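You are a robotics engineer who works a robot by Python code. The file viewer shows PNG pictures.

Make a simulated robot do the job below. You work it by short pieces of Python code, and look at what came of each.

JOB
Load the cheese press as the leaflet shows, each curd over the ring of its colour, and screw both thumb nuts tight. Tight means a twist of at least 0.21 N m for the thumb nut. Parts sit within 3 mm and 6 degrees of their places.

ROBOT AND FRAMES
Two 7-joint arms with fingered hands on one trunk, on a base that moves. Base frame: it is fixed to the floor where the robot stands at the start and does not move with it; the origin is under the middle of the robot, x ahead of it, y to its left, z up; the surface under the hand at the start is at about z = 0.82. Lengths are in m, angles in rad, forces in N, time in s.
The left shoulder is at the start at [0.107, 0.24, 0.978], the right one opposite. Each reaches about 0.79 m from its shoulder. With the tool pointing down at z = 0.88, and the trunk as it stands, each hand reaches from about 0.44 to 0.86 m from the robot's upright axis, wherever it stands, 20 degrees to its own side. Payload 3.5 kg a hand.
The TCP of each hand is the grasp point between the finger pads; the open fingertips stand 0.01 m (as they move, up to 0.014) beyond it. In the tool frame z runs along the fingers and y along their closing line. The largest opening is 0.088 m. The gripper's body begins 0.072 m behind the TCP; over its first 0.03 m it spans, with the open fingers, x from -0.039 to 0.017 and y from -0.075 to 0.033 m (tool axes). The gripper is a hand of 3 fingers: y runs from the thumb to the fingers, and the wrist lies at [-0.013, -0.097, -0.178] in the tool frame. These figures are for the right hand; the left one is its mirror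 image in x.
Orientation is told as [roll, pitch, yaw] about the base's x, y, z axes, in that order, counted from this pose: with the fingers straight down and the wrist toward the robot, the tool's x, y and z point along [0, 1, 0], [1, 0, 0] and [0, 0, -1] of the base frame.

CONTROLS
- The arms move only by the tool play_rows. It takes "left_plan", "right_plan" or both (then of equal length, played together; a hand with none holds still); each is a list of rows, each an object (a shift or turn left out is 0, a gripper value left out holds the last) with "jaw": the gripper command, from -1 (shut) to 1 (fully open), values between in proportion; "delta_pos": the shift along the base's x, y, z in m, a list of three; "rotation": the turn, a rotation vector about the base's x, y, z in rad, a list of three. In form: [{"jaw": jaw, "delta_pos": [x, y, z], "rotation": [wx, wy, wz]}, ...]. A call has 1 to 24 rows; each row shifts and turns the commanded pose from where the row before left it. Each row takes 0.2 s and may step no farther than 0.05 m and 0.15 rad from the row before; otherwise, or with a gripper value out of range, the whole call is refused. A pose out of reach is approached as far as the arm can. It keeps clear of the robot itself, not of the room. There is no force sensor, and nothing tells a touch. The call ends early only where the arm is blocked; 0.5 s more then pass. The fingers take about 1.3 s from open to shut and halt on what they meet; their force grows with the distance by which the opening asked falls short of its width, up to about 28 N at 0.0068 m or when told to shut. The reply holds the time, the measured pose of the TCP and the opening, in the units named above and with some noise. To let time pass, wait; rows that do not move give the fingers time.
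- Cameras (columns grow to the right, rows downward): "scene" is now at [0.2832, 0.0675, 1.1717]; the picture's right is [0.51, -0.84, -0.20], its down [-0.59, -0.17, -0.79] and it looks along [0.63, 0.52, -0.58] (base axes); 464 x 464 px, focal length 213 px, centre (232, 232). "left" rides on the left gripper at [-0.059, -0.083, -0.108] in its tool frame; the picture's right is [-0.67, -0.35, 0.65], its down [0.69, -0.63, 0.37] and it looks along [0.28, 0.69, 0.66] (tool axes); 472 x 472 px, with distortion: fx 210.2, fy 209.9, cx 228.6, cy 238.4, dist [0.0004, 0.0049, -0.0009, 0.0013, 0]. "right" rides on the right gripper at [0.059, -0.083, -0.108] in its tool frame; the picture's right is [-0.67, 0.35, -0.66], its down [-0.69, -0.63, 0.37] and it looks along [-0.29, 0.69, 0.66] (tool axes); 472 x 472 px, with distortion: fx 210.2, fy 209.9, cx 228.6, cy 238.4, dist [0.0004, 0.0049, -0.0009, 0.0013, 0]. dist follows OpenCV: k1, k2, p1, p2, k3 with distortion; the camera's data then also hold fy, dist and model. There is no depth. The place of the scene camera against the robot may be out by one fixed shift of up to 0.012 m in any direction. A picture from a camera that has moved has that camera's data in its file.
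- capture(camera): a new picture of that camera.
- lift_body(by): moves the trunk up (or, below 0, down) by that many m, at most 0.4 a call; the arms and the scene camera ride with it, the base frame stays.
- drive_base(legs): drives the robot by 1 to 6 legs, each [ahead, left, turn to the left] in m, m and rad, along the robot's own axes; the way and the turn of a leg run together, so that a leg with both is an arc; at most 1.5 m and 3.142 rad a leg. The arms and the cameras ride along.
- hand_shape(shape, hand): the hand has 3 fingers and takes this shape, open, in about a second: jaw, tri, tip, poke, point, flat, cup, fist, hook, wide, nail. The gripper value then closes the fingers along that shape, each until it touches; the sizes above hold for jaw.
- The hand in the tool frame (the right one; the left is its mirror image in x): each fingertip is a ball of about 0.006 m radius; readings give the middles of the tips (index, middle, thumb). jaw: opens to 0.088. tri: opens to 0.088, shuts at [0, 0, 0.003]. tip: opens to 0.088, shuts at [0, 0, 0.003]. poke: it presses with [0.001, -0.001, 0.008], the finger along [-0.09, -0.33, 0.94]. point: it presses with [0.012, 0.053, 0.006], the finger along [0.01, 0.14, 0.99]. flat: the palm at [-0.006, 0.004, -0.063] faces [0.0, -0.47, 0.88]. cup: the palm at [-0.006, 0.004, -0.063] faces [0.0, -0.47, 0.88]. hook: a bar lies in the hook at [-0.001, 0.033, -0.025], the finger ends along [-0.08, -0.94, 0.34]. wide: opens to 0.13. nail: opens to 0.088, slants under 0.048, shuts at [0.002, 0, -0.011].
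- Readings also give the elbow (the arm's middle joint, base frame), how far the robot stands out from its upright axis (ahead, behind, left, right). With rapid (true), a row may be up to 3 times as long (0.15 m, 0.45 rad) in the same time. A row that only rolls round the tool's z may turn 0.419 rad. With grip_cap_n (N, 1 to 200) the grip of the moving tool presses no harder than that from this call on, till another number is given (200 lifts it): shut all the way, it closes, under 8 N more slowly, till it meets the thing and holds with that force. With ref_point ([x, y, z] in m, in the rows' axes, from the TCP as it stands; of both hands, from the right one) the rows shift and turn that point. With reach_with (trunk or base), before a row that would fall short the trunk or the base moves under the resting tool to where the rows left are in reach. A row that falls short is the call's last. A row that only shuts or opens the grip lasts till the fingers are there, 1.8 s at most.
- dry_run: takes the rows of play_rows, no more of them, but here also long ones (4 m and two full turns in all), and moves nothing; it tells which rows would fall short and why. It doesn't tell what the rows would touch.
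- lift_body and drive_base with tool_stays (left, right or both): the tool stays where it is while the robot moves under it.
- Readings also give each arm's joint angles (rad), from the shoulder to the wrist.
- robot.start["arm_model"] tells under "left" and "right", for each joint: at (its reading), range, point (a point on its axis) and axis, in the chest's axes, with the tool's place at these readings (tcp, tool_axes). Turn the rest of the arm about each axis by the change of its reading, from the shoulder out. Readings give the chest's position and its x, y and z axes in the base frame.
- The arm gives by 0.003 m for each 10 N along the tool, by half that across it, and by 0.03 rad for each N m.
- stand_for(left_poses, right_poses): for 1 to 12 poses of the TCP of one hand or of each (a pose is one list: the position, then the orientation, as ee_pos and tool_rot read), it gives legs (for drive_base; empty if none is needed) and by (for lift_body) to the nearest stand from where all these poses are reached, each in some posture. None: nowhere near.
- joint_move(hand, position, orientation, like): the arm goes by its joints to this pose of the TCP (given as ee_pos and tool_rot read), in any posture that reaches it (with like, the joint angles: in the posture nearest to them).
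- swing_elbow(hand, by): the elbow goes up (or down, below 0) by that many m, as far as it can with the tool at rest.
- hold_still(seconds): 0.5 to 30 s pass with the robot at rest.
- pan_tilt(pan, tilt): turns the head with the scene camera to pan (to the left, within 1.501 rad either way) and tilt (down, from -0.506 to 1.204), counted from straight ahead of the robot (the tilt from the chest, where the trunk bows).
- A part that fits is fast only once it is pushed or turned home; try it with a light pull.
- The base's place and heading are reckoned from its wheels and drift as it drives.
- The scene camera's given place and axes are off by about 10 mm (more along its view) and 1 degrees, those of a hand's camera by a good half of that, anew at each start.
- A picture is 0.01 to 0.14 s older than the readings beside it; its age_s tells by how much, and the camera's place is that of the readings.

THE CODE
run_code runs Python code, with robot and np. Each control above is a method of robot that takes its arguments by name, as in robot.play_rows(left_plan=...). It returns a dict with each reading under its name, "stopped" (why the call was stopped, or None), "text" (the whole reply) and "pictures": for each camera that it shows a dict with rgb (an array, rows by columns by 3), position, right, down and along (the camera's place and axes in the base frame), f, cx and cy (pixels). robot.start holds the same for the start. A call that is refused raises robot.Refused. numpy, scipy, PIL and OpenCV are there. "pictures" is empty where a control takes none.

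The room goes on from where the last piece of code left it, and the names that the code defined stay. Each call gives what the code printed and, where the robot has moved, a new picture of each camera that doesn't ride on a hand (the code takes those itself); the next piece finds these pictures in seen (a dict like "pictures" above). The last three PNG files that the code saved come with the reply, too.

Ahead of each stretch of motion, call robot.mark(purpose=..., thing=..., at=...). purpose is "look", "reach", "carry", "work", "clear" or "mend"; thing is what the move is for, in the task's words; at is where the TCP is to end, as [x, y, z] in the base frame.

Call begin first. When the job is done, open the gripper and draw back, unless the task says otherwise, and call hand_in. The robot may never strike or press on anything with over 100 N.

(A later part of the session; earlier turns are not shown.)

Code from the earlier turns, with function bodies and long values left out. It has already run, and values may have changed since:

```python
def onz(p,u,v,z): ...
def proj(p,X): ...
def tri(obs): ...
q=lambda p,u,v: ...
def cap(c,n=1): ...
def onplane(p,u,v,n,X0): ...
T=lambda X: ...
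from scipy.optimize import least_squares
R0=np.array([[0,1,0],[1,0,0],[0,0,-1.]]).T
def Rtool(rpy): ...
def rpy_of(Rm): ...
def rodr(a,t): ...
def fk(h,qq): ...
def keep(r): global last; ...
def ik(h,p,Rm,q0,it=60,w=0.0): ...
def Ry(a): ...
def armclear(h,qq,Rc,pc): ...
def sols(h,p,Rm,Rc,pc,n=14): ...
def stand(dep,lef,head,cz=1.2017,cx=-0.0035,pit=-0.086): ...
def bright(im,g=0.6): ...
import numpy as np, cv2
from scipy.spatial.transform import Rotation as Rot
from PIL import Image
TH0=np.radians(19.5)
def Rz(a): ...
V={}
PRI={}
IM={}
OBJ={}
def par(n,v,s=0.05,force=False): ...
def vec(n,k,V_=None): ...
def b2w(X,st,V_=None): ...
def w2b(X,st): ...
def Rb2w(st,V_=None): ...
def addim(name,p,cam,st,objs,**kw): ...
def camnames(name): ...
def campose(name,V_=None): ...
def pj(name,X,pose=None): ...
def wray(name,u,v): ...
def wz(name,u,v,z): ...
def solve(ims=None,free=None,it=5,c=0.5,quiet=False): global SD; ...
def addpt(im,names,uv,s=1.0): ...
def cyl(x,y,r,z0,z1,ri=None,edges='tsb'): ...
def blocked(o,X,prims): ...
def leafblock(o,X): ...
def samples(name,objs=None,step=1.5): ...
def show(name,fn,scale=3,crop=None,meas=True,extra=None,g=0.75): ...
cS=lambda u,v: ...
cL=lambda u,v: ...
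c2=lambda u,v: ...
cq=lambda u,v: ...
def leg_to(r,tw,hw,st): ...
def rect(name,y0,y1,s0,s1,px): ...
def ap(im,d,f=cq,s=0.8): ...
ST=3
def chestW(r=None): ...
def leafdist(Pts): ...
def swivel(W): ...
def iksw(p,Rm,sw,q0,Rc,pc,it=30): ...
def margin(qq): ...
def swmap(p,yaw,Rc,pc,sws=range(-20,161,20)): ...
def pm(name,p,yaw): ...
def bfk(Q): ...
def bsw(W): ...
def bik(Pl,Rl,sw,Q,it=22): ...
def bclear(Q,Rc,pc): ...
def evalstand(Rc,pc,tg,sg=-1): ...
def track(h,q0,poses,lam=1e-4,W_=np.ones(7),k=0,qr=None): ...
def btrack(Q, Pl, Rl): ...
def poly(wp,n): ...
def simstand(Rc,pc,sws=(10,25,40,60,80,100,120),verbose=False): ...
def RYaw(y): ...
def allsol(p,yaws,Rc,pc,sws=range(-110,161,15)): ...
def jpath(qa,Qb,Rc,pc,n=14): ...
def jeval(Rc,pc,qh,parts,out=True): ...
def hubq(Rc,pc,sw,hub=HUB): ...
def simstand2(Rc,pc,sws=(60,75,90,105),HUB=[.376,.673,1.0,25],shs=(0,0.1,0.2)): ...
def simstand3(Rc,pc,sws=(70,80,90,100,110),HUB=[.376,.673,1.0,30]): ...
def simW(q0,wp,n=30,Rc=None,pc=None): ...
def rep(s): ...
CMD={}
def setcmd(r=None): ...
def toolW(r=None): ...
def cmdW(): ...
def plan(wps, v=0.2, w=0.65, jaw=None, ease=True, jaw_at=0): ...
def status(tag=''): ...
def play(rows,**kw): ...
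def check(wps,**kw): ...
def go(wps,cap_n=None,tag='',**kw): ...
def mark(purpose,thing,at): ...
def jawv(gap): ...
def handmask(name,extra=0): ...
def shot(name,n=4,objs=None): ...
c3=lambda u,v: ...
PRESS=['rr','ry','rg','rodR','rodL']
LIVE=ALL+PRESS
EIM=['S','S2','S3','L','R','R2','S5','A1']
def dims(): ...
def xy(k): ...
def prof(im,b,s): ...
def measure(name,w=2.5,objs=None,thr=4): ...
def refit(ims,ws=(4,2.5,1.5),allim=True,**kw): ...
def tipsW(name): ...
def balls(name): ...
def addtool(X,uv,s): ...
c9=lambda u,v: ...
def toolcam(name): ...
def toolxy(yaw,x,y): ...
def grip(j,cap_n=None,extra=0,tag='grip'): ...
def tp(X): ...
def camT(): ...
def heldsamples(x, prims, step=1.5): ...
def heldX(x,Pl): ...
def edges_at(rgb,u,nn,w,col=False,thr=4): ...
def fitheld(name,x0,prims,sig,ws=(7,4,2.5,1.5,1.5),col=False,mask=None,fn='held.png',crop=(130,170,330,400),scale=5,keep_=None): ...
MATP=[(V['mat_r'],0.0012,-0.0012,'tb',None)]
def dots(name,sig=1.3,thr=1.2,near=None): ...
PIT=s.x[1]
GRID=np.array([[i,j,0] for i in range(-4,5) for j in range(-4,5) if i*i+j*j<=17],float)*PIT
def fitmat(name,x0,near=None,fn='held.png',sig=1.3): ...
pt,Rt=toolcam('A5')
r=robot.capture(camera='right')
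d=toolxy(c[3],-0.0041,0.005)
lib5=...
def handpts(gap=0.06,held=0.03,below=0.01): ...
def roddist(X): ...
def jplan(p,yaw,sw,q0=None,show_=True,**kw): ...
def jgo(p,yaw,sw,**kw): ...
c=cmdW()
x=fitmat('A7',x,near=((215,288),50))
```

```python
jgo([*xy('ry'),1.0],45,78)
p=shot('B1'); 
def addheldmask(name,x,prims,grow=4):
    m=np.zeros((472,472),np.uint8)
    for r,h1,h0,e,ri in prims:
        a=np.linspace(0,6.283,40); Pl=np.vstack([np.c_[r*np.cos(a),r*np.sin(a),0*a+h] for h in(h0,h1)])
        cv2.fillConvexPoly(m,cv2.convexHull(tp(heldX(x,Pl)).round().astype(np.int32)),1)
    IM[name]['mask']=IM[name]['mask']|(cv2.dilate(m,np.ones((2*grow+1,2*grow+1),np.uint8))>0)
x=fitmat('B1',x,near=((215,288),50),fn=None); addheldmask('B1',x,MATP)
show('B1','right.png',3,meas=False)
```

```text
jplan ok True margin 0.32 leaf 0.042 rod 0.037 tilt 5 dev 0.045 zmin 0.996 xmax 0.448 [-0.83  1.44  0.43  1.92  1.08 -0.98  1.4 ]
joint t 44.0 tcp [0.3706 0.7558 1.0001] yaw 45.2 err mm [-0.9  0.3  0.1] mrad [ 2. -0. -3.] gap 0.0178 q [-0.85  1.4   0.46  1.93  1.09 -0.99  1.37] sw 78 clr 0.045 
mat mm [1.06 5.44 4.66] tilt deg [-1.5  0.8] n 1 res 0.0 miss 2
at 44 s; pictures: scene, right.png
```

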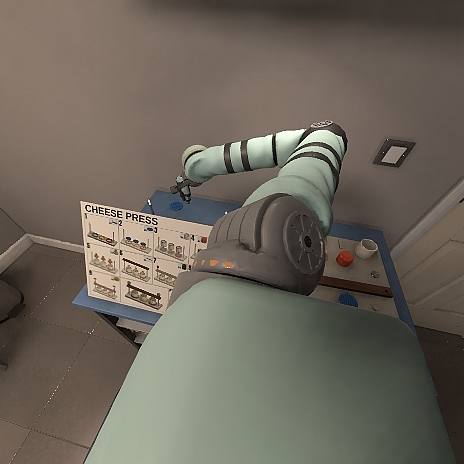

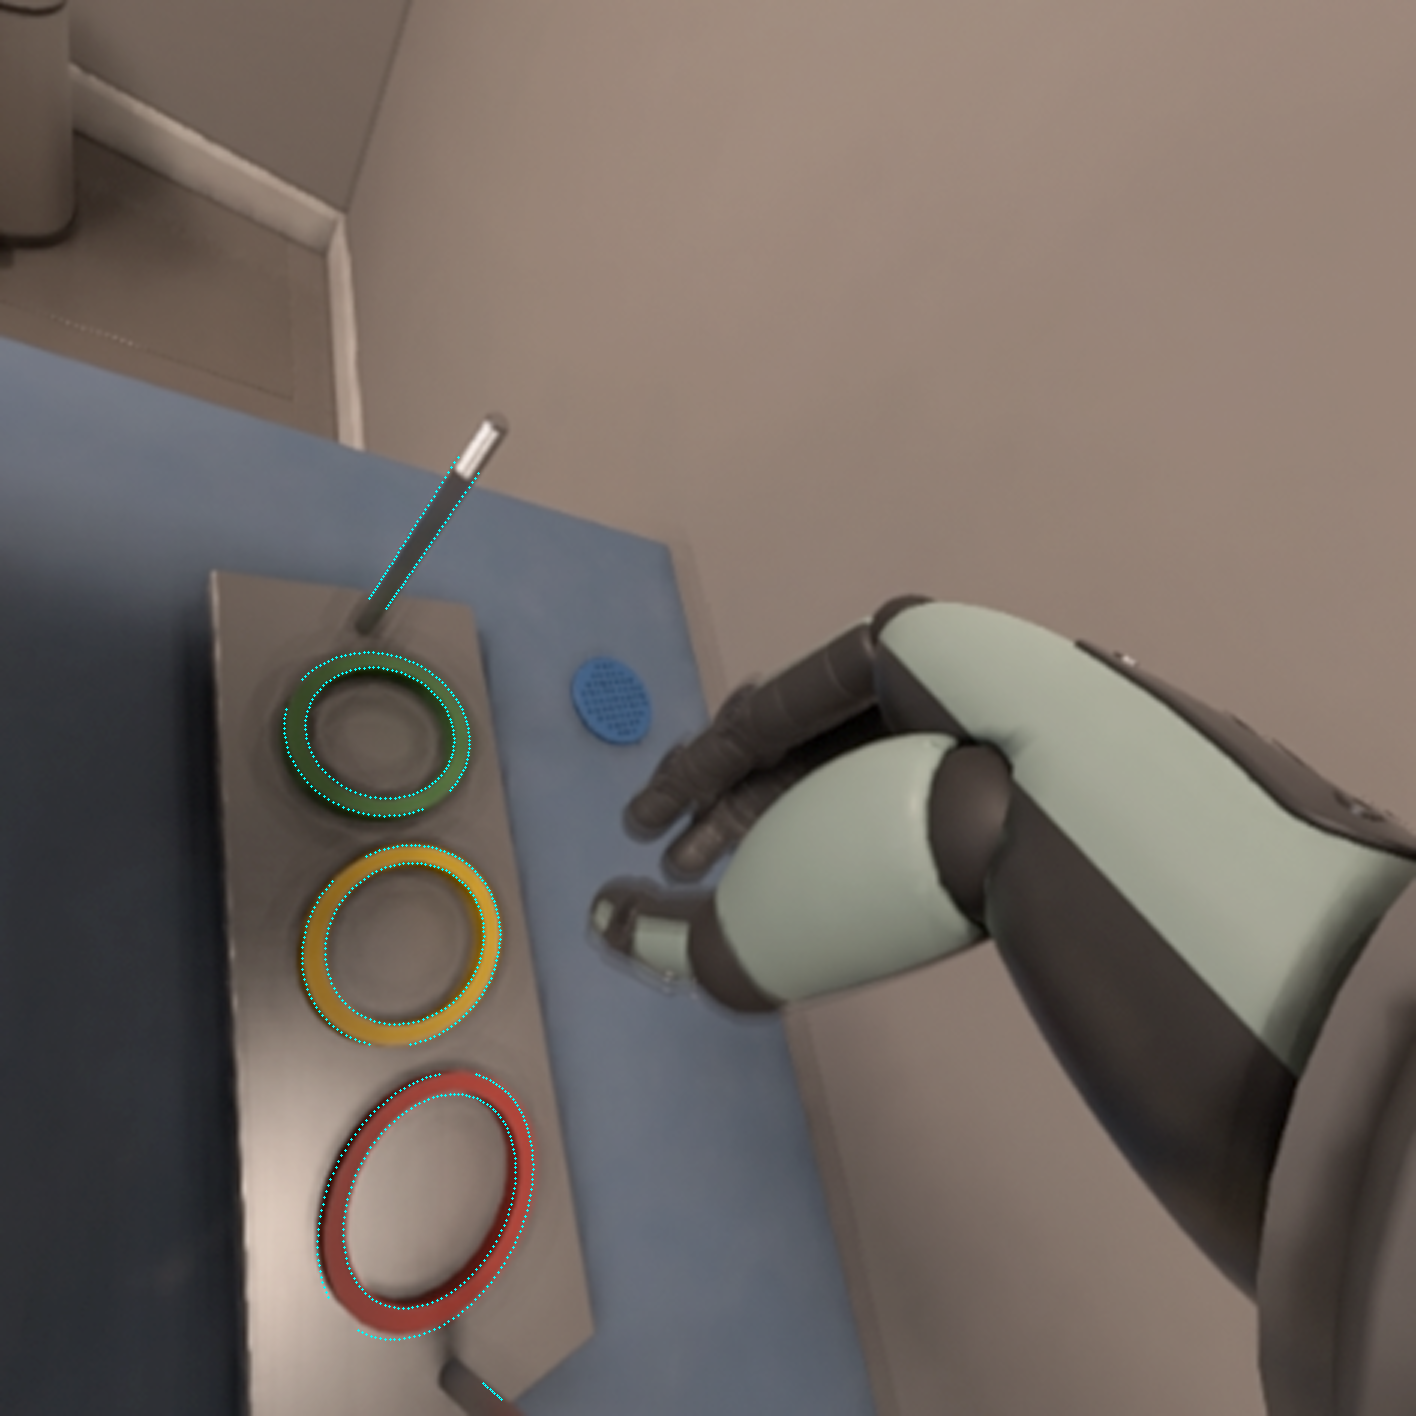

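```python
del IM['B1']; r=keep(robot.hold_still(seconds=0.5)) if False else last
p=shot('B1'); EIM.append('B1')
X=wz('B1',*c3(611,700),0.823); print(X)
par('md_x',X[0],.05); par('md_y',X[1],.05); par('md_z1',0.8225,0.003); par('md_z0',0.820,0.003)
OBJ['md']=[cyl('md_x','md_y','mat_r','md_z0','md_z1',edges='tb')]; LIVE.append('md'); IM['B1']['objs']=list(LIVE)
addpt('B1',['rodL_x','rodL_y','rod_z1'],c3(497,421),0.6); addpt('B1',['rodL_x','rodL_y','base_z'],c3(367,623),0.8); addpt('B1',['rodR_x','rodR_y','base_z'],c3(452,1372),1.0)
addpt('B1',['tBL_x','tBL_y','zt'],c3(668,545),0.8); addpt('A1',['tBL_x','tBL_y','zt'],c3(605,624),0.8)
for k,uv1,uv2 in [('pbFL',(213,570),(211,729)),('pbBL',(472,604),(428,721)),('pbBR',(594,1332),(537,1299))]:
    X=wz('B1',*c3(*uv1),V['base_z']); par(k+'_x',X[0]); par(k+'_y',X[1]); addpt('B1',[k+'_x',k+'_y','base_z'],c3(*uv1),0.8); addpt('A1',[k+'_x',k+'_y','base_z'],c3(*uv2),0.8)
sd=refit(['A1','B1'],(3,2,1.5,1.2)); dims()
for k in PRESS+['md','tBL','pbFL','pbBL','pbBR']: print(k,xy(k))
print(vec('right_m',6),vec('st3_',3),vec('iA1_',6)*1000,vec('iB1_',6)*1000)
show('B1','a.png',6,(60,125,250,330)); show('B1','b.png',6,(60,270,250,472))
```

```text
[0.5105 0.8733 0.823 ]
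{'S': (881, 0.13), 'S2': (438, 0.14), 'S3': (575, 0.16), 'L': (813, 0.14), 'R': (688, 0.17), 'R2': (311, 0.21), 'S5': (241, 0.15), 'R3': (2, 2.85), 'A1': (610, 0.18), 'A2': (507, 0.18), 'TOOL': (12, 0.45), 'A3': (600, 0.13), 'A4': (490, 0.15), 'B1': (812, 0.2)}
{'zb': 0.8255, 'zt': 0.8184, 'mat_z1': 0.8398, 'mould_z1': 0.8768, 'curd_z1': 0.8663, 'fol_z1': 0.868, 'sp_z1': 0.8484, 'wa_z1': 0.8307, 'nut_z1': 0.8424, 'bar_z1': 0.841, 'ring_z1': 0.8461, 'rod_z1': 0.9734, 'mat_r': 0.0288, 'mat_z0': 0.8374, 'mould_r': 0.0289, 'mould_ri': 0.0251, 'curd_r': 0.0242, 'fol_r': 0.0098, 'fd_r': 0.0242, 'fd_z1': 0.837, 'fd_z0': 0.83, 'sp_r': 0.0099, 'sp_ri': 0.004, 'wa_r': 0.0144, 'wa_z0': 0.829, 'nut_r': 0.0138, 'nut_z0': 0.8338, 'nut_ri': 0.0035, 'hole_r': 0.0045, 'bar_z0': 0.828, 'ring_r': 0.0367, 'ring_ri': 0.0294, 'base_z': 0.8376, 'rod_r': 0.0038, 'curd_z0': 0.8313, 'sp_z0': 0.8293, 'md_z1': 0.824, 'md_z0': 0.8195}
rr [0.373  0.6705]
ry [0.3721 0.7558]
rg [0.3695 0.8415]
rodR [0.3747 0.6156]
rodL [0.3679 0.8969]
md [0.5117 0.8735]
tBL [0.6008 1.0118]
pbFL [0.3121 0.9125]
pbBL [0.4215 0.916 ]
pbBR [0.4287 0.5992]
[ 0.0066 -0.0043  0.0051 -0.0057 -0.0151 -0.0004] [0.0057 0.0055 0.0246] [ 0.2753  0.0132  0.1312  0.2017  0.4983 -0.6265] [-0.096   0.031  -0.0831 -0.1289 -0.1497  0.3499]
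at 44 s; pictures: a.png, b.png
```

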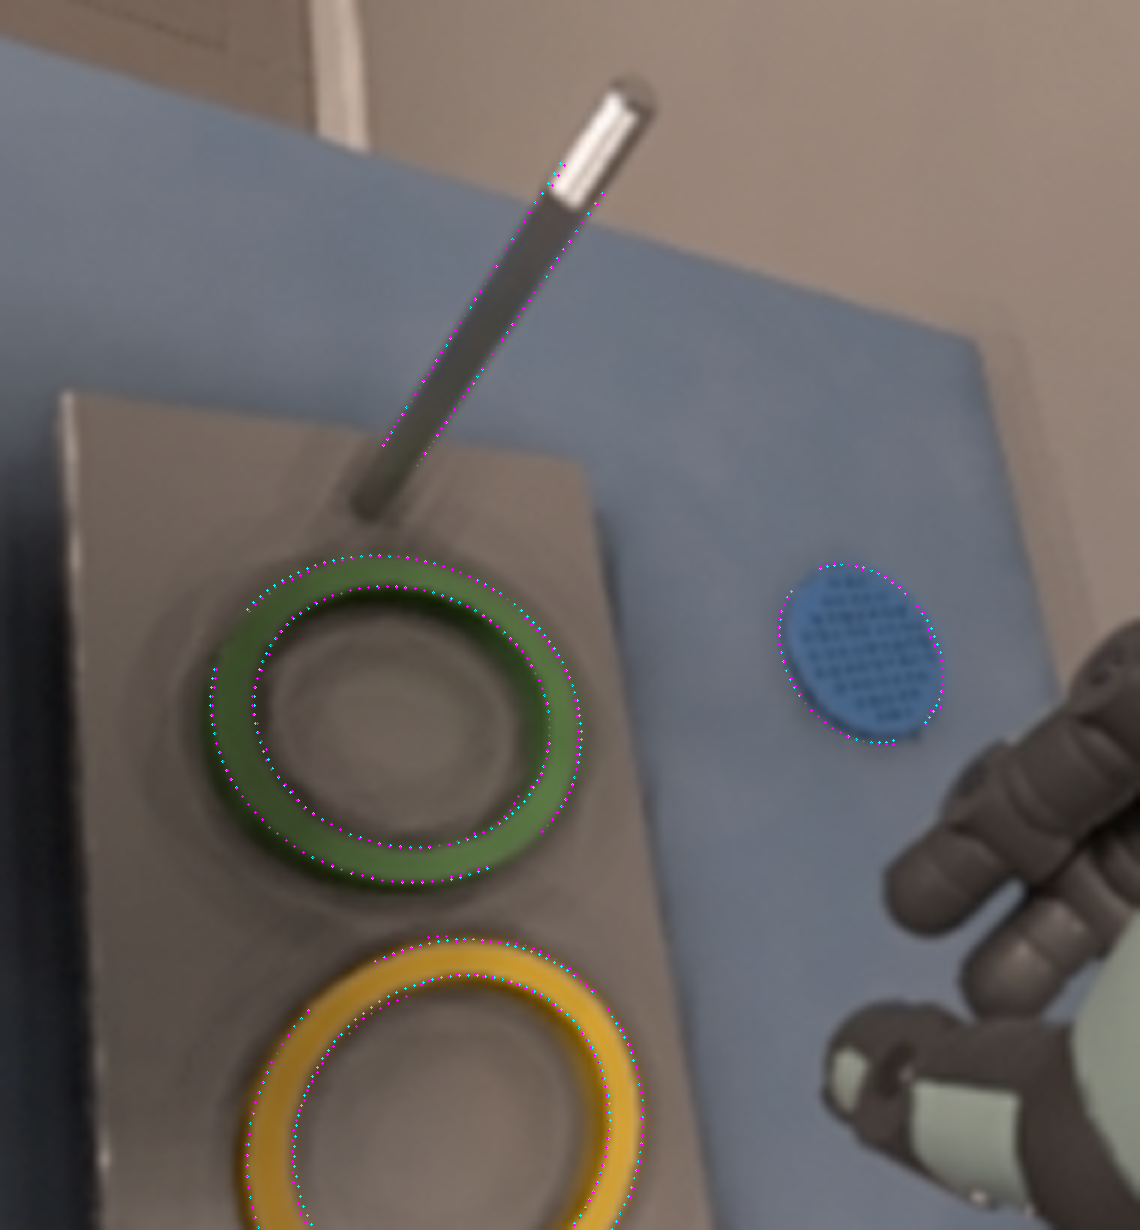

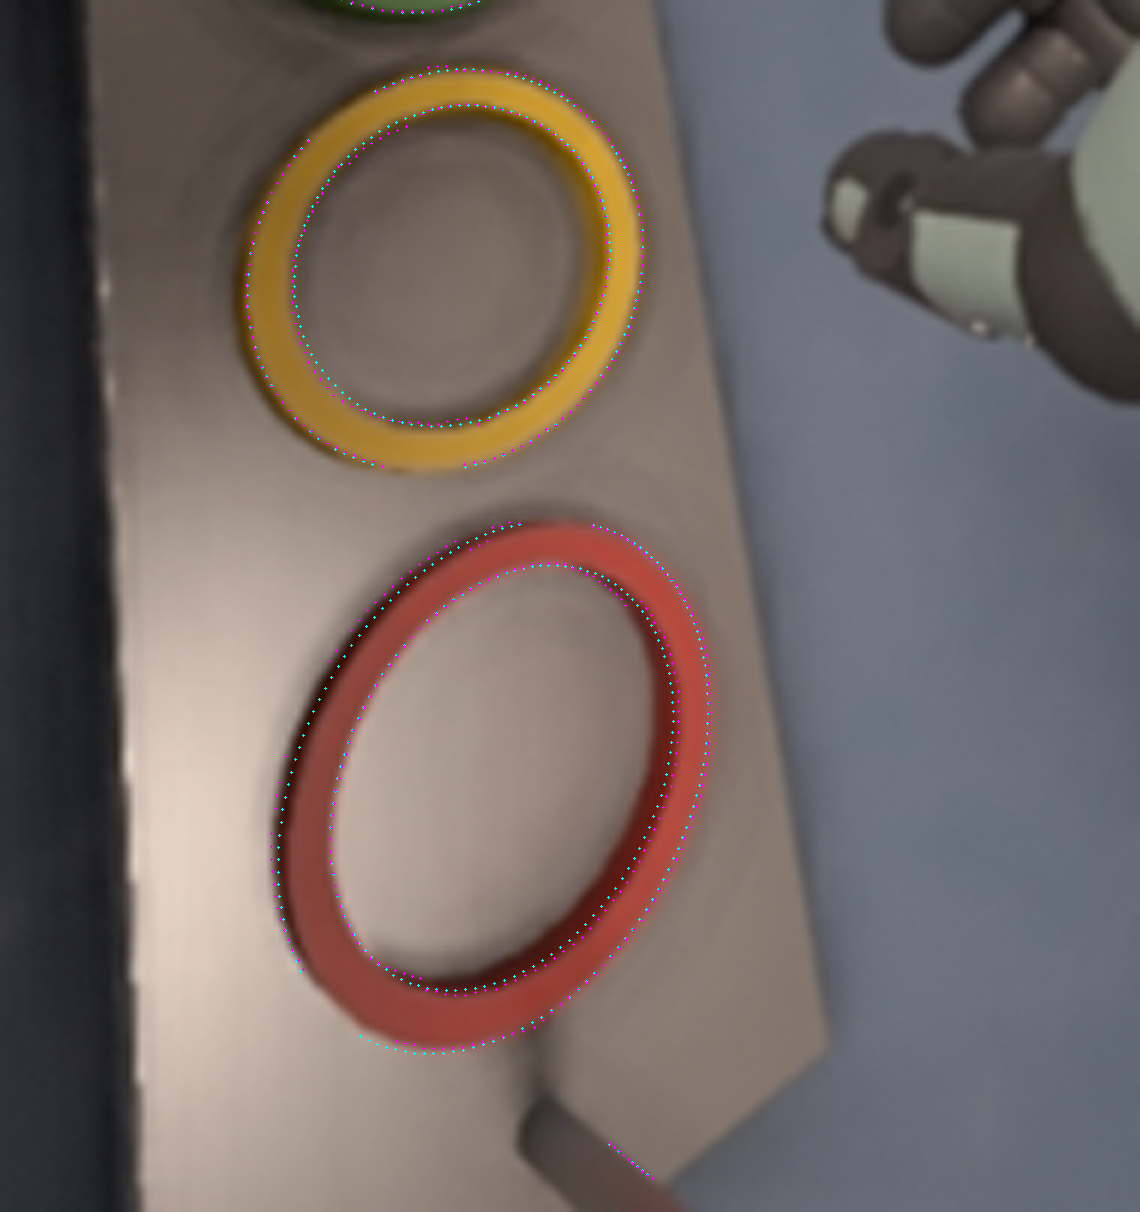

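```python
Rc,pc=chestW(); q0=np.array(last['right_joint angles']); c=cmdW(); md=xy('md'); g=xy('rg')
for dl in [0.10,0.14,0.18]:
  for yaw in [45,65]:
    dv=Rb2w(ST)@Rz(last['robot x, y, heading'][2])@[dl,0,0]
    s1=simW(q0,[c,[md[0]-dv[0],md[1]-dv[1],0.98,yaw]],Rc=Rc,pc=pc)
    print(dl,yaw); rep(s1)
    s2=simW(s1['Q'][-1],[[*md,0.98,yaw],[*md,0.829,yaw]],Rc=Rc,pc=pc+dv); rep(s2)
    s3=simW(s2['Q'][-1],[[*md,0.829,yaw],[*md,0.862,yaw],[*g,0.862,50]],Rc=Rc,pc=pc+dv); rep(s3)
```

```text
0.1 45
err 0.0002 margin 0.32 j1 clear 0.042 (end 0.132) sw 78->77 elbow [0.3  0.47 1.25] [-0.39  1.47  0.07  1.28  1.47 -0.74  0.7 ]
err 0.0001 margin 0.76 j1 clear 0.024 (end 0.024) sw 77->91 elbow [0.27 0.62 1.14] [-0.02  1.1  -0.16  0.85  1.33 -0.55  0.35]
err 0.0002 margin 0.63 j1 clear 0.024 (end 0.043) sw 91->89 elbow [0.26 0.5  1.16] [-0.52  1.09  0.08  1.71  0.76 -0.81  1.14]
0.1 65
err 0.0004 margin 0.32 j1 clear 0.042 (end 0.117) sw 78->86 elbow [0.3  0.47 1.23] [-0.33  1.38  0.16  1.13  1.87 -0.82 -0.05]
err 0.0003 margin 0.57 j4 clear 0.010 (end 0.010) sw 86->106 elbow [0.26 0.64 1.13] [ 0.07  1.02  0.05  0.61  1.82 -0.75 -0.57]
err 0.0009 margin 0.57 j4 clear 0.010 (end 0.030) sw 106->94 elbow [0.25 0.5  1.14] [-0.51  1.01  0.14  1.71  0.79 -0.86  1.05]
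0.14 45
err 0.0001 margin 0.32 j1 clear 0.042 (end 0.151) sw 78->73 elbow [0.29 0.44 1.26] [-0.64  1.46  0.25  1.36  1.48 -0.68  0.67]
err 0.0001 margin 0.51 j1 clear 0.031 (end 0.031) sw 73->86 elbow [0.27 0.62 1.15] [-0.19  1.12 -0.09  0.97  1.33 -0.51  0.36]
err 0.0002 margin 0.49 j1 clear 0.031 (end 0.035) sw 86->88 elbow [0.25 0.51 1.16] [-0.66  1.02  0.19  1.77  0.75 -0.78  1.06]
0.14 65
err 0.0004 margin 0.29 j1 clear 0.042 (end 0.133) sw 78->84 elbow [0.29 0.44 1.23] [-0.54  1.35  0.31  1.22  1.91 -0.79 -0.1 ]
err 0.0002 margin 0.61 j1 clear 0.012 (end 0.012) sw 84->101 elbow [0.26 0.64 1.13] [-0.11  1.03  0.13  0.76  1.84 -0.73 -0.55]
err 0.0007 margin 0.51 j1 clear 0.012 (end 0.018) sw 101->95 elbow [0.24 0.5  1.14] [-0.64  0.93  0.25  1.77  0.79 -0.83  0.95]
0.18 45
err 0.0001 margin 0.26 j1 clear 0.042 (end 0.165) sw 78->73 elbow [0.29 0.4  1.27] [-0.84  1.4   0.41  1.42  1.49 -0.64  0.61]
err 0.0001 margin 0.32 j1 clear 0.036 (end 0.036) sw 73->83 elbow [0.27 0.62 1.15] [-0.35  1.12  0.    1.05  1.35 -0.48  0.33]
err 0.0003 margin 0.38 j1 clear 0.024 (end 0.024) sw 83->88 elbow [0.23 0.51 1.16] [-0.78  0.93  0.28  1.81  0.76 -0.74  0.94]
0.18 65
err 0.0003 margin 0.22 j1 clear 0.042 (end 0.148) sw 78->83 elbow [0.28 0.4  1.24] [-0.71  1.3   0.45  1.28  1.93 -0.78 -0.16]
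err 0.0002 margin 0.44 j1 clear 0.012 (end 0.012) sw 83->99 elbow [0.26 0.64 1.13] [-0.26  1.01  0.22  0.85  1.86 -0.73 -0.57]
err 0.0007 margin 0.41 j1 clear 0.006 (end 0.006) sw 99->94 elbow [0.22 0.51 1.14] [-0.75  0.85  0.34  1.82  0.81 -0.8   0.84]
at 44 s; pictures: none, as the robot has not moved
```

```python
def drive(legs):
    global ST
    p0,R0_=np.array(last['robot x, y, heading'][:2]),last['robot x, y, heading'][2]
    r=keep(robot.drive_base(legs=legs)); p1,h1=np.array(r['robot x, y, heading'][:2]),r['robot x, y, heading'][2]
    for i in range(3): par(f'st{ST+1}_{i}',V[f'st{ST}_{i}'],0.03,force=True)
    ST+=1
    CMD['p']=Rz(h1-R0_)@(CMD['p']-np.r_[p0,0])+np.r_[p1,0]; CMD['R']=Rz(h1-R0_)@CMD['R']
    print('robot',b2w(np.r_[p1,0],ST)[:2],round(np.degrees(h1-TH0+V[f'st{ST}_2']),1),r['stopped'] or ''); status('drove')
mark('mend','fallen drain mat',[*md,0.829])
dv=Rb2w(ST)@Rz(last['robot x, y, heading'][2])@[0.12,0,0]
go([[md[0]-dv[0],md[1]-dv[1]-0.01,0.99,43]],jaw=jawv(0.068),cap_n=10,v=0.18)
drive([[0.12,0,0]])
p=shot('C1'); show('C1','right.png',3,meas=False)
```

```text
t 46.3 tcp [0.5071 0.7436 0.9923] yaw 43.2 err mm [-0.4  0.1  2.3] mrad [-2. -4. -4.] gap 0.071 q [-0.63  1.47  0.26  1.36  1.46 -0.71  0.74] sw 74 clr 0.151 
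robot [-0.2386  0.6263] 88.1 
drove t 48.2 tcp [0.5108 0.8706 0.9912] yaw 43.3 err mm [3.1 1.3 1.2] mrad [-0. -6. -4.] gap 0.0709 q [-0.64  1.48  0.26  1.36  1.46 -0.71  0.74] sw 74 clr 0.129
at 48 s; pictures: scene, right.png
```

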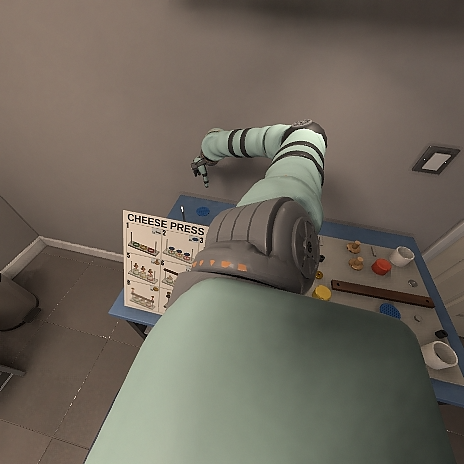

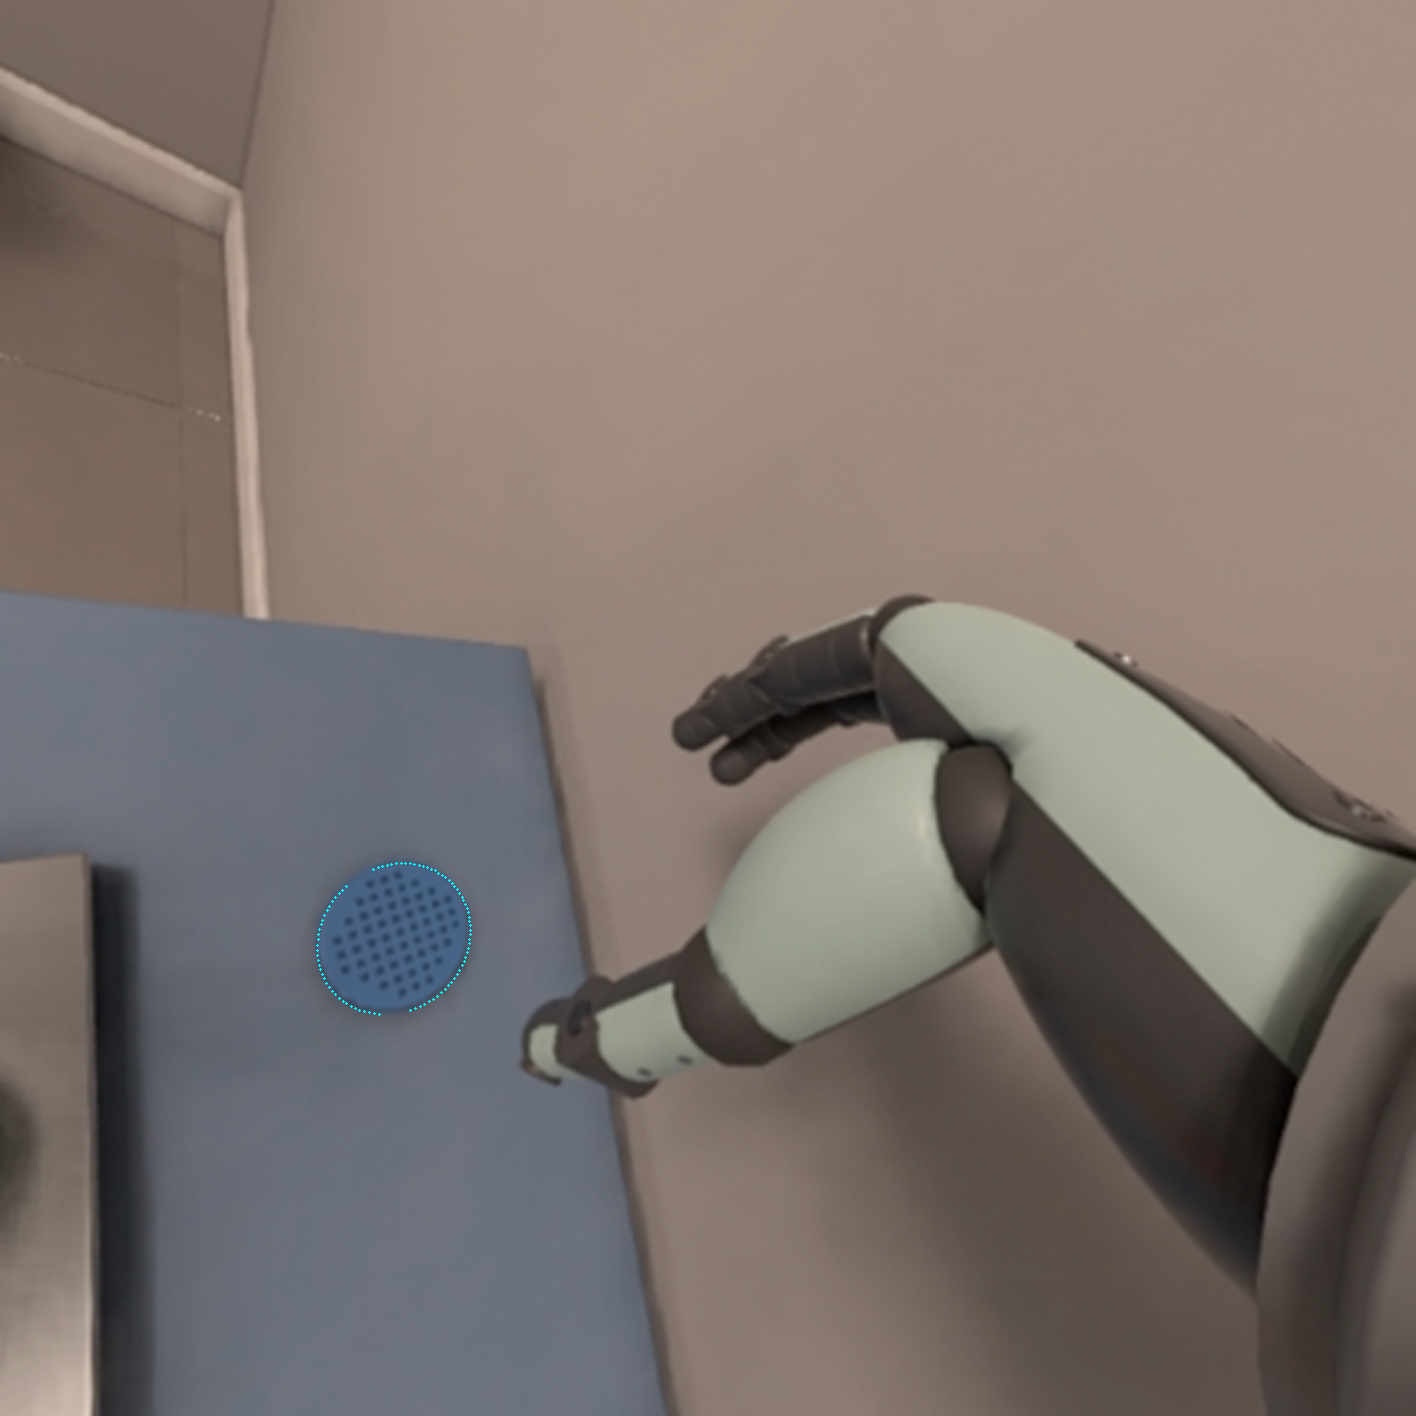

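```python
for i,s_ in enumerate([0.006,0.006,0.008]): PRI[f'st4_{i}']=(PRI[f'st4_{i}'][0],s_)
addpt('C1',['tBL_x','tBL_y','zt'],c3(527,649),0.8); addpt('C1',['pbBL_x','pbBL_y','base_z'],c3(87,855),0.8)
p=cap('scene',4); addim('S6',p,'scene',4,['m3','cr','f2','f3','w2','m2','sp2']); EIM+=['C1','S6']
sd=refit(['C1','S6'],(3,2,1.5)); print(vec('st4_',3),xy('md'),V['md_z1'],V['md_z0'],V['zt'])
md=xy('md')+toolxy(45,0.001,0)
check([[*md,0.90,45],[*md,0.845,45]])
go([[*md,0.90,45,0.18],[*md,0.843,45,0.1]],jaw=jawv(0.062))
p=shot('C2'); EIM.append('C2'); sd=refit(['C2'],(3,2,1.5)); print(vec('st4_',3),xy('md'),V['md_z1'],V['md_z0'],V['zt'],last['right_fingertips'])
x=fitmat('C2',np.array([-0.001,0.0,0.021,0,0]),near=((200,295),48)); pt,Rt=toolcam('C2'); print(pt,pt+Rt@x[:3])
show('C2','right.png',3)
```

```text
{'S': (881, 0.13), 'S2': (438, 0.14), 'S3': (575, 0.16), 'L': (813, 0.15), 'R': (688, 0.17), 'R2': (311, 0.21), 'S5': (241, 0.16), 'R3': (2, 3.11), 'A1': (610, 0.18), 'A2': (507, 0.18), 'TOOL': (12, 0.52), 'A3': (600, 0.14), 'A4': (490, 0.15), 'B1': (812, 0.2), 'C1': (93, 0.25), 'S6': (245, 0.15)}
[0.0075 0.0043 0.0233] [0.5155 0.8738] 0.8220113788728818 0.8172415941893739 0.8186014315135367
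err 0.0005 margin 0.50 j1 clear 0.040 (end 0.040) sw 73->87 elbow [0.28 0.61 1.15] [-0.17  1.15 -0.09  0.99  1.32 -0.56  0.43]
5 every row is in reach
 t 49.9 tcp [0.5174 0.8737 0.8437] yaw 45.0 err mm [ 2.6 -0.7  0.7] mrad [-0. -4. -1.] gap 0.061 q [-0.16  1.14 -0.09  0.96  1.34 -0.55  0.38] sw 87 clr 0.038 
{'S': (881, 0.13), 'S2': (438, 0.15), 'S3': (575, 0.16), 'L': (813, 0.15), 'R': (688, 0.17), 'R2': (311, 0.21), 'S5': (241, 0.16), 'R3': (2, 3.13), 'A1': (610, 0.18), 'A2': (507, 0.18), 'TOOL': (12, 0.53), 'A3': (600, 0.14), 'A4': (490, 0.15), 'B1': (812, 0.2), 'C1': (93, 0.3), 'S6': (245, 0.16), 'C2': (90, 0.18)}
[0.0076 0.0045 0.0236] [0.516  0.8731] 0.8210795177633052 0.8176584646290185 0.8185573521323304 [[0.0046, 0.0363, 0.0035], [-0.0091, 0.037, 0.0031], [0.001, -0.037, 0.0029]]
mat mm [ 2.73 -2.18 21.15] tilt deg [-0.1  0.3] n 56 res 0.06 miss 0
[0.5177 0.8716 0.8431] [0.5143 0.8719 0.822 ]
at 50 s; pictures: scene, held.png, right.png
```

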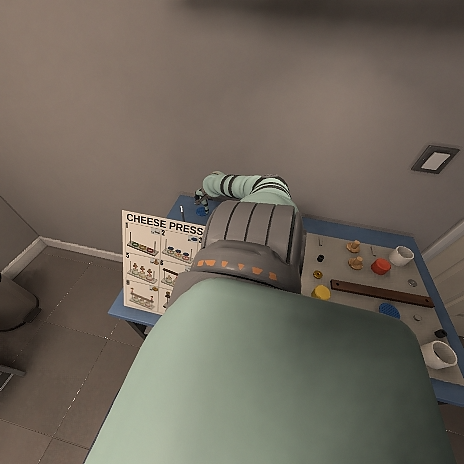

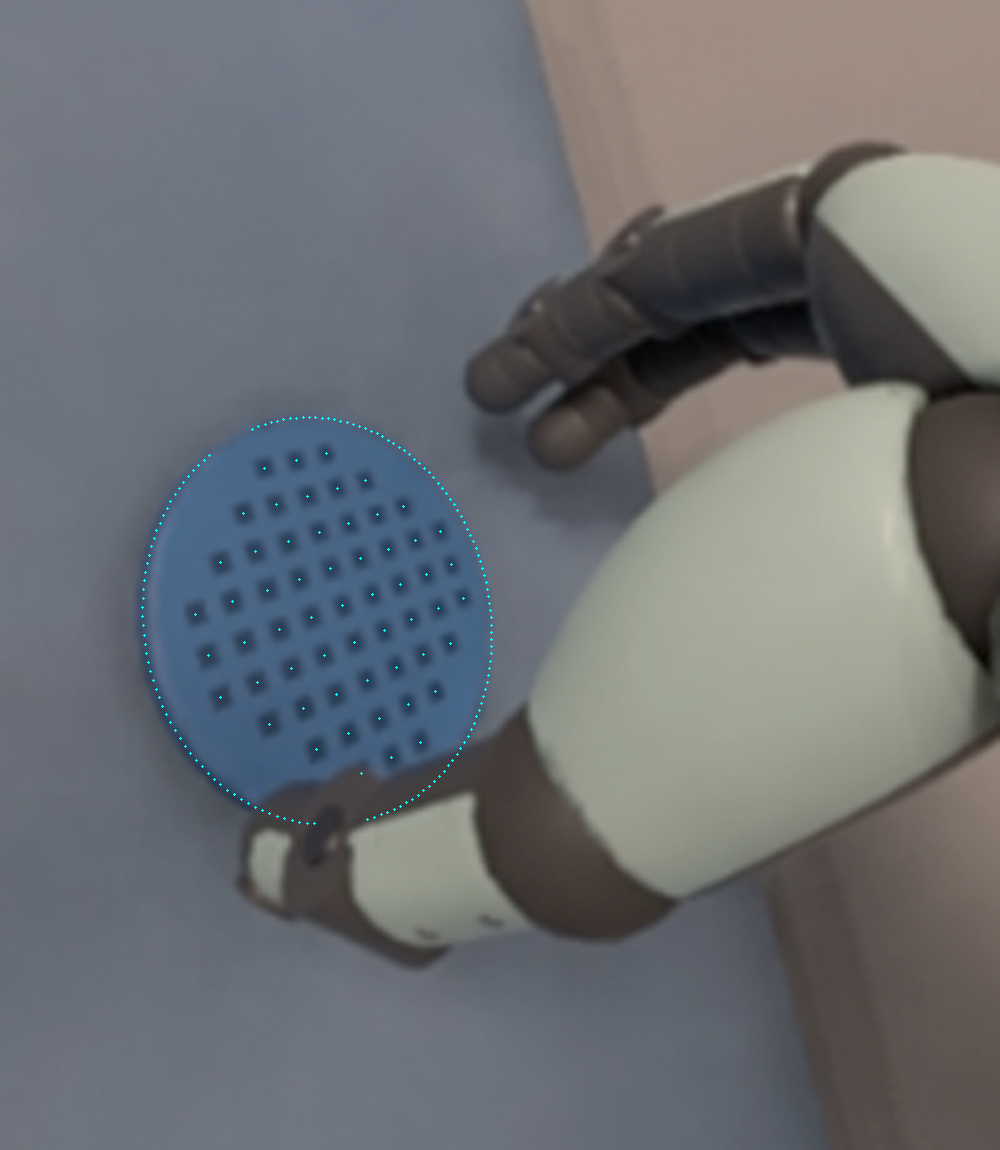

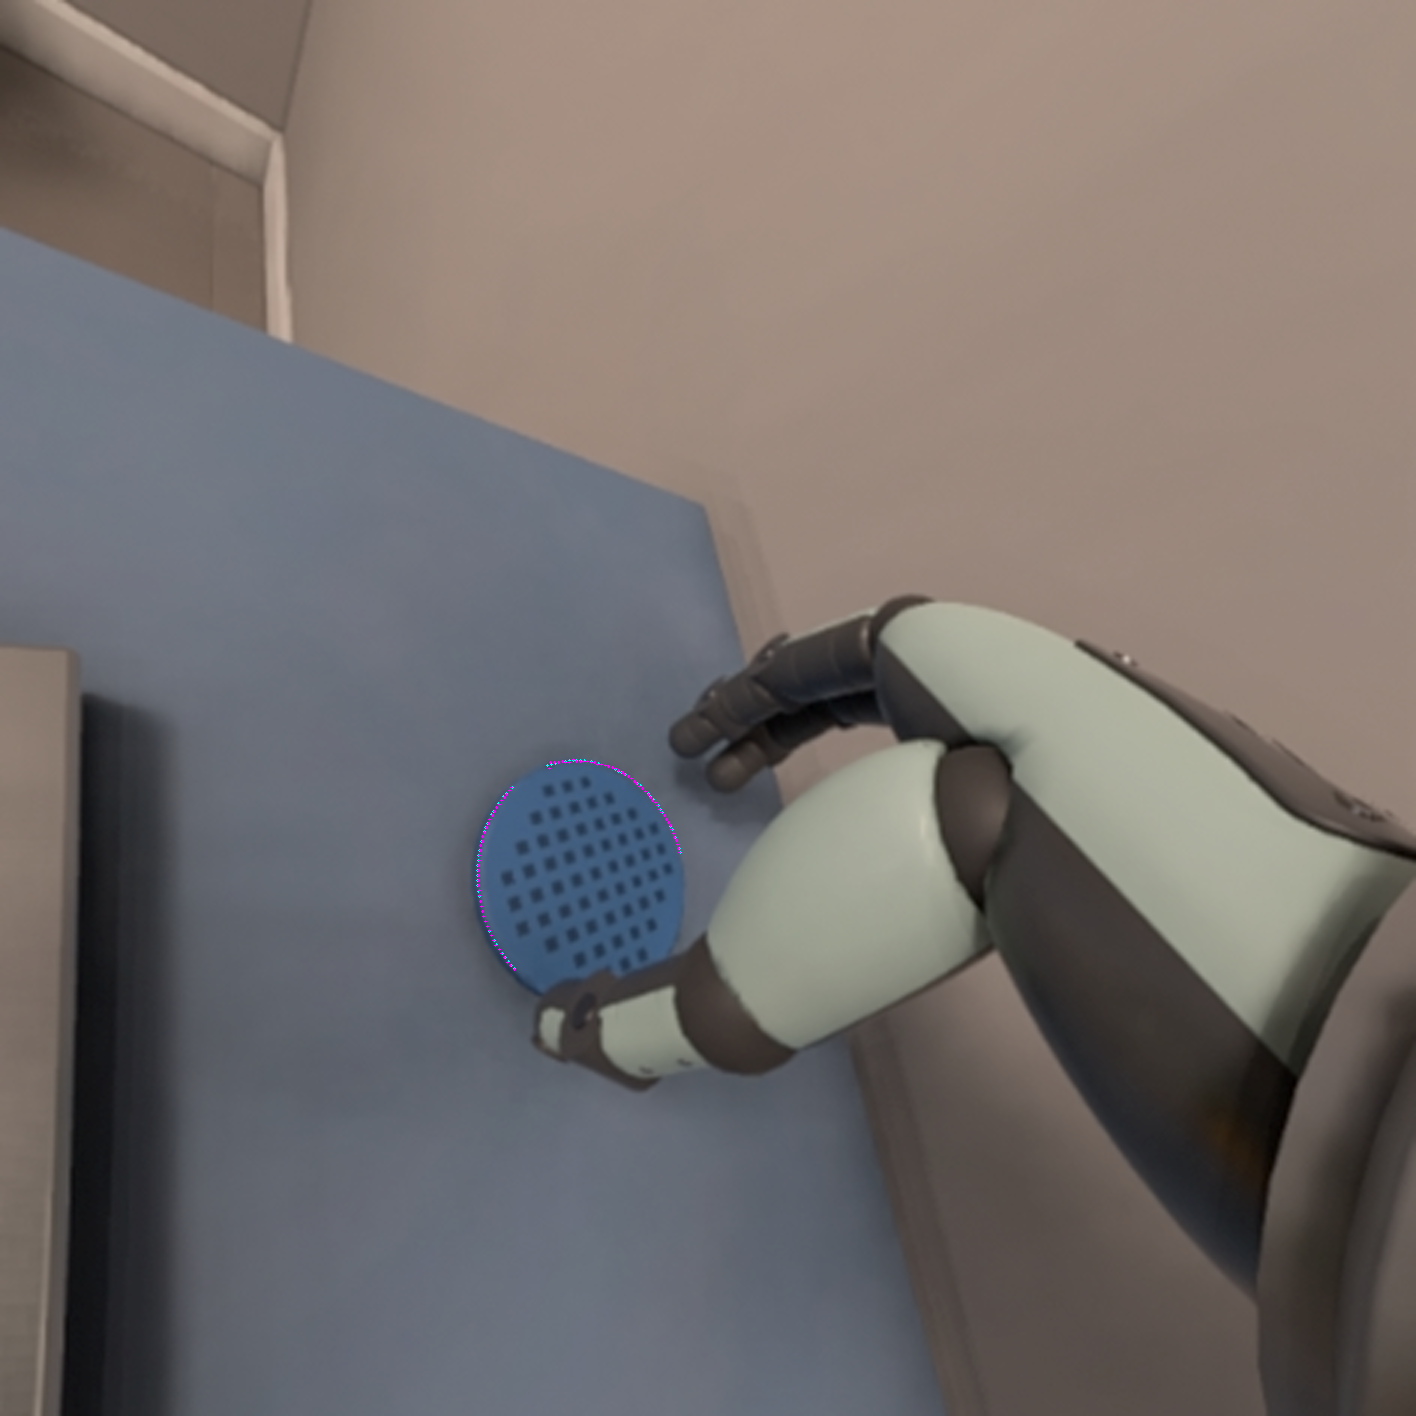

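```python
c=cmdW(); d=toolxy(45,0.0030,-0.0023)
go([[c[0]+d[0],c[1]+d[1],0.836,45,0.05],[c[0]+d[0],c[1]+d[1],0.826,45,0.02]])
print(last['right_fingertips'])
p=shot('C3'); x=fitmat('C3',np.array([-0.001,0.0,0.005,0,0]),near=((212,290),50)); pt,Rt=toolcam('C3'); print(pt,pt+Rt@x[:3])
```

```text
t 51.1 tcp [0.5136 0.8755 0.8303] yaw 45.0 err mm [2.7 0.2 4.3] mrad [-7. -6.  0.] gap 0.0609 q [-0.13  1.11 -0.1   0.92  1.31 -0.52  0.36] sw 89 clr 0.028 
[[0.0046, 0.0363, 0.0035], [-0.0098, 0.0374, 0.0034], [0.001, -0.037, 0.0029]]
mat mm [-0.82 -0.03  6.44] tilt deg [0.3 0.3] n 54 res 0.05 miss 0
[0.513  0.8732 0.8297] [0.5136 0.8726 0.8233]
at 51 s; pictures: scene, held.png
```

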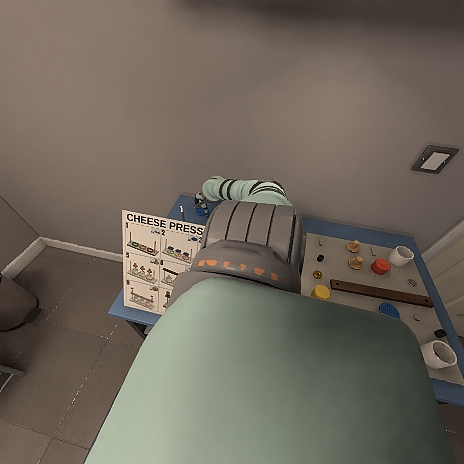

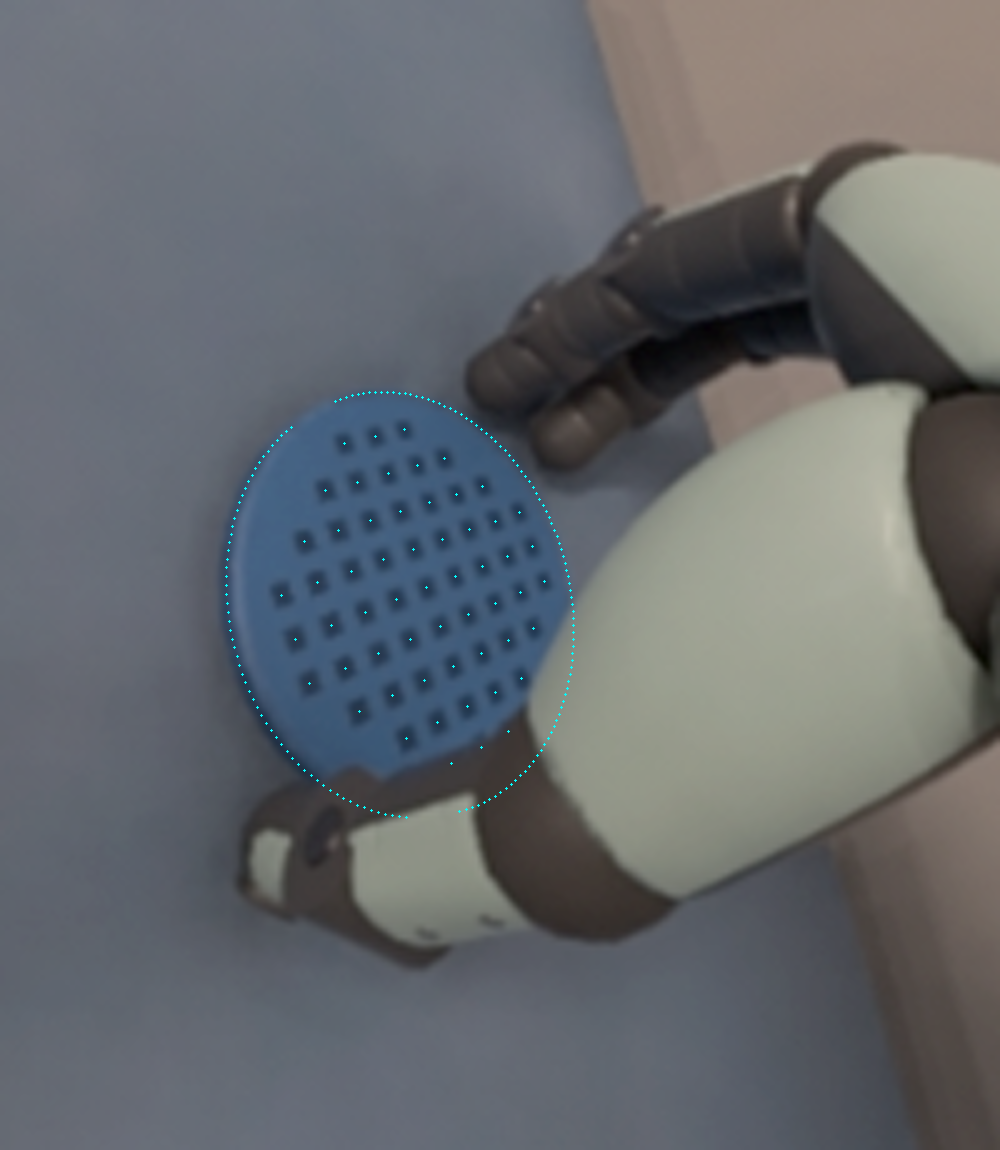

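```python
c=cmdW()
go([[c[0],c[1],0.828,45]],v=0.02)
grip(-1,5)
def quick(tag,x,near=((215,290),50),fn=None):
    p=cap('right',1); addim('Q',p,'right',ST,[],r=dict(last)); print(tag,last['time_s'],last['right_finger_gap'],end=' ')
    return fitmat('Q',x,near=near,fn=fn)
PQ=[]
p=cap('right',1); PQ.append((p,dict(last)))
go([[c[0],c[1],0.835,45]],v=0.02); print(last['right_fingertips'])
PQ.append((cap('right',1),dict(last)))
keep(robot.hold_still(seconds=0.8)); print(last['right_fingertips'])
PQ.append((cap('right',1),dict(last)))
for i,(p,r_) in enumerate(PQ):
    addim('Q',p,'right',ST,[],r=r_); print(r_['time_s'],r_['right_finger_gap'],r_['right_ee_pos'][2],end=' '); x=fitmat('Q',np.array([-0.001,0,0.006,0,0]),near=((215,290),50),fn=f'h{i}.png')
```

```text
t 51.5 tcp [0.514  0.8757 0.8303] yaw 44.9 err mm [3.1 0.4 2.3] mrad [-5. -7.  1.] gap 0.0618 q [-0.13  1.11 -0.1   0.92  1.31 -0.53  0.36] sw 89 clr 0.028 
grip t 52.2 tcp [0.5141 0.8738 0.8293] yaw 45.1 err mm [ 3.2 -1.5  1.3] mrad [-5. -4. -2.] gap 0.0522 q [-0.13  1.11 -0.1   0.93  1.31 -0.53  0.36] sw 89 clr 0.029 
   tips [[0.0048, 0.0319, 0.0033], [-0.009, 0.0316, 0.0027], [-0.0003, -0.034, 0.0023]]
 t 53.1 tcp [0.5142 0.8752 0.8361] yaw 45.1 err mm [ 3.4 -0.1  1.1] mrad [-2. -6. -1.] gap 0.0363 q [-0.15  1.13 -0.09  0.95  1.31 -0.54  0.39] sw 88 clr 0.033 
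[[0.0045, 0.0236, 0.0032], [-0.0093, 0.0246, 0.0032], [-0.0001, -0.0233, 0.0032]]
[[0.0055, 0.006, 0.0046], [-0.0085, 0.0083, 0.0033], [0.0017, -0.0109, 0.0021]]
52.2 0.0522 0.8293 mat mm [-0.66 -0.66  6.72] tilt deg [-0.   0.3] n 54 res 0.06 miss 0
53.1 0.0363 0.8361 mat mm [-0.91 -0.43 13.08] tilt deg [0.2 0.3] n 43 res 0.06 miss 3
54.2 0.005 0.8355 mat mm [-0.83 -0.04 12.56] tilt deg [-0.2  0.4] n 22 res 0.09 miss 7
at 54 s; pictures: scene, h0.png, h1.png, h2.png
```

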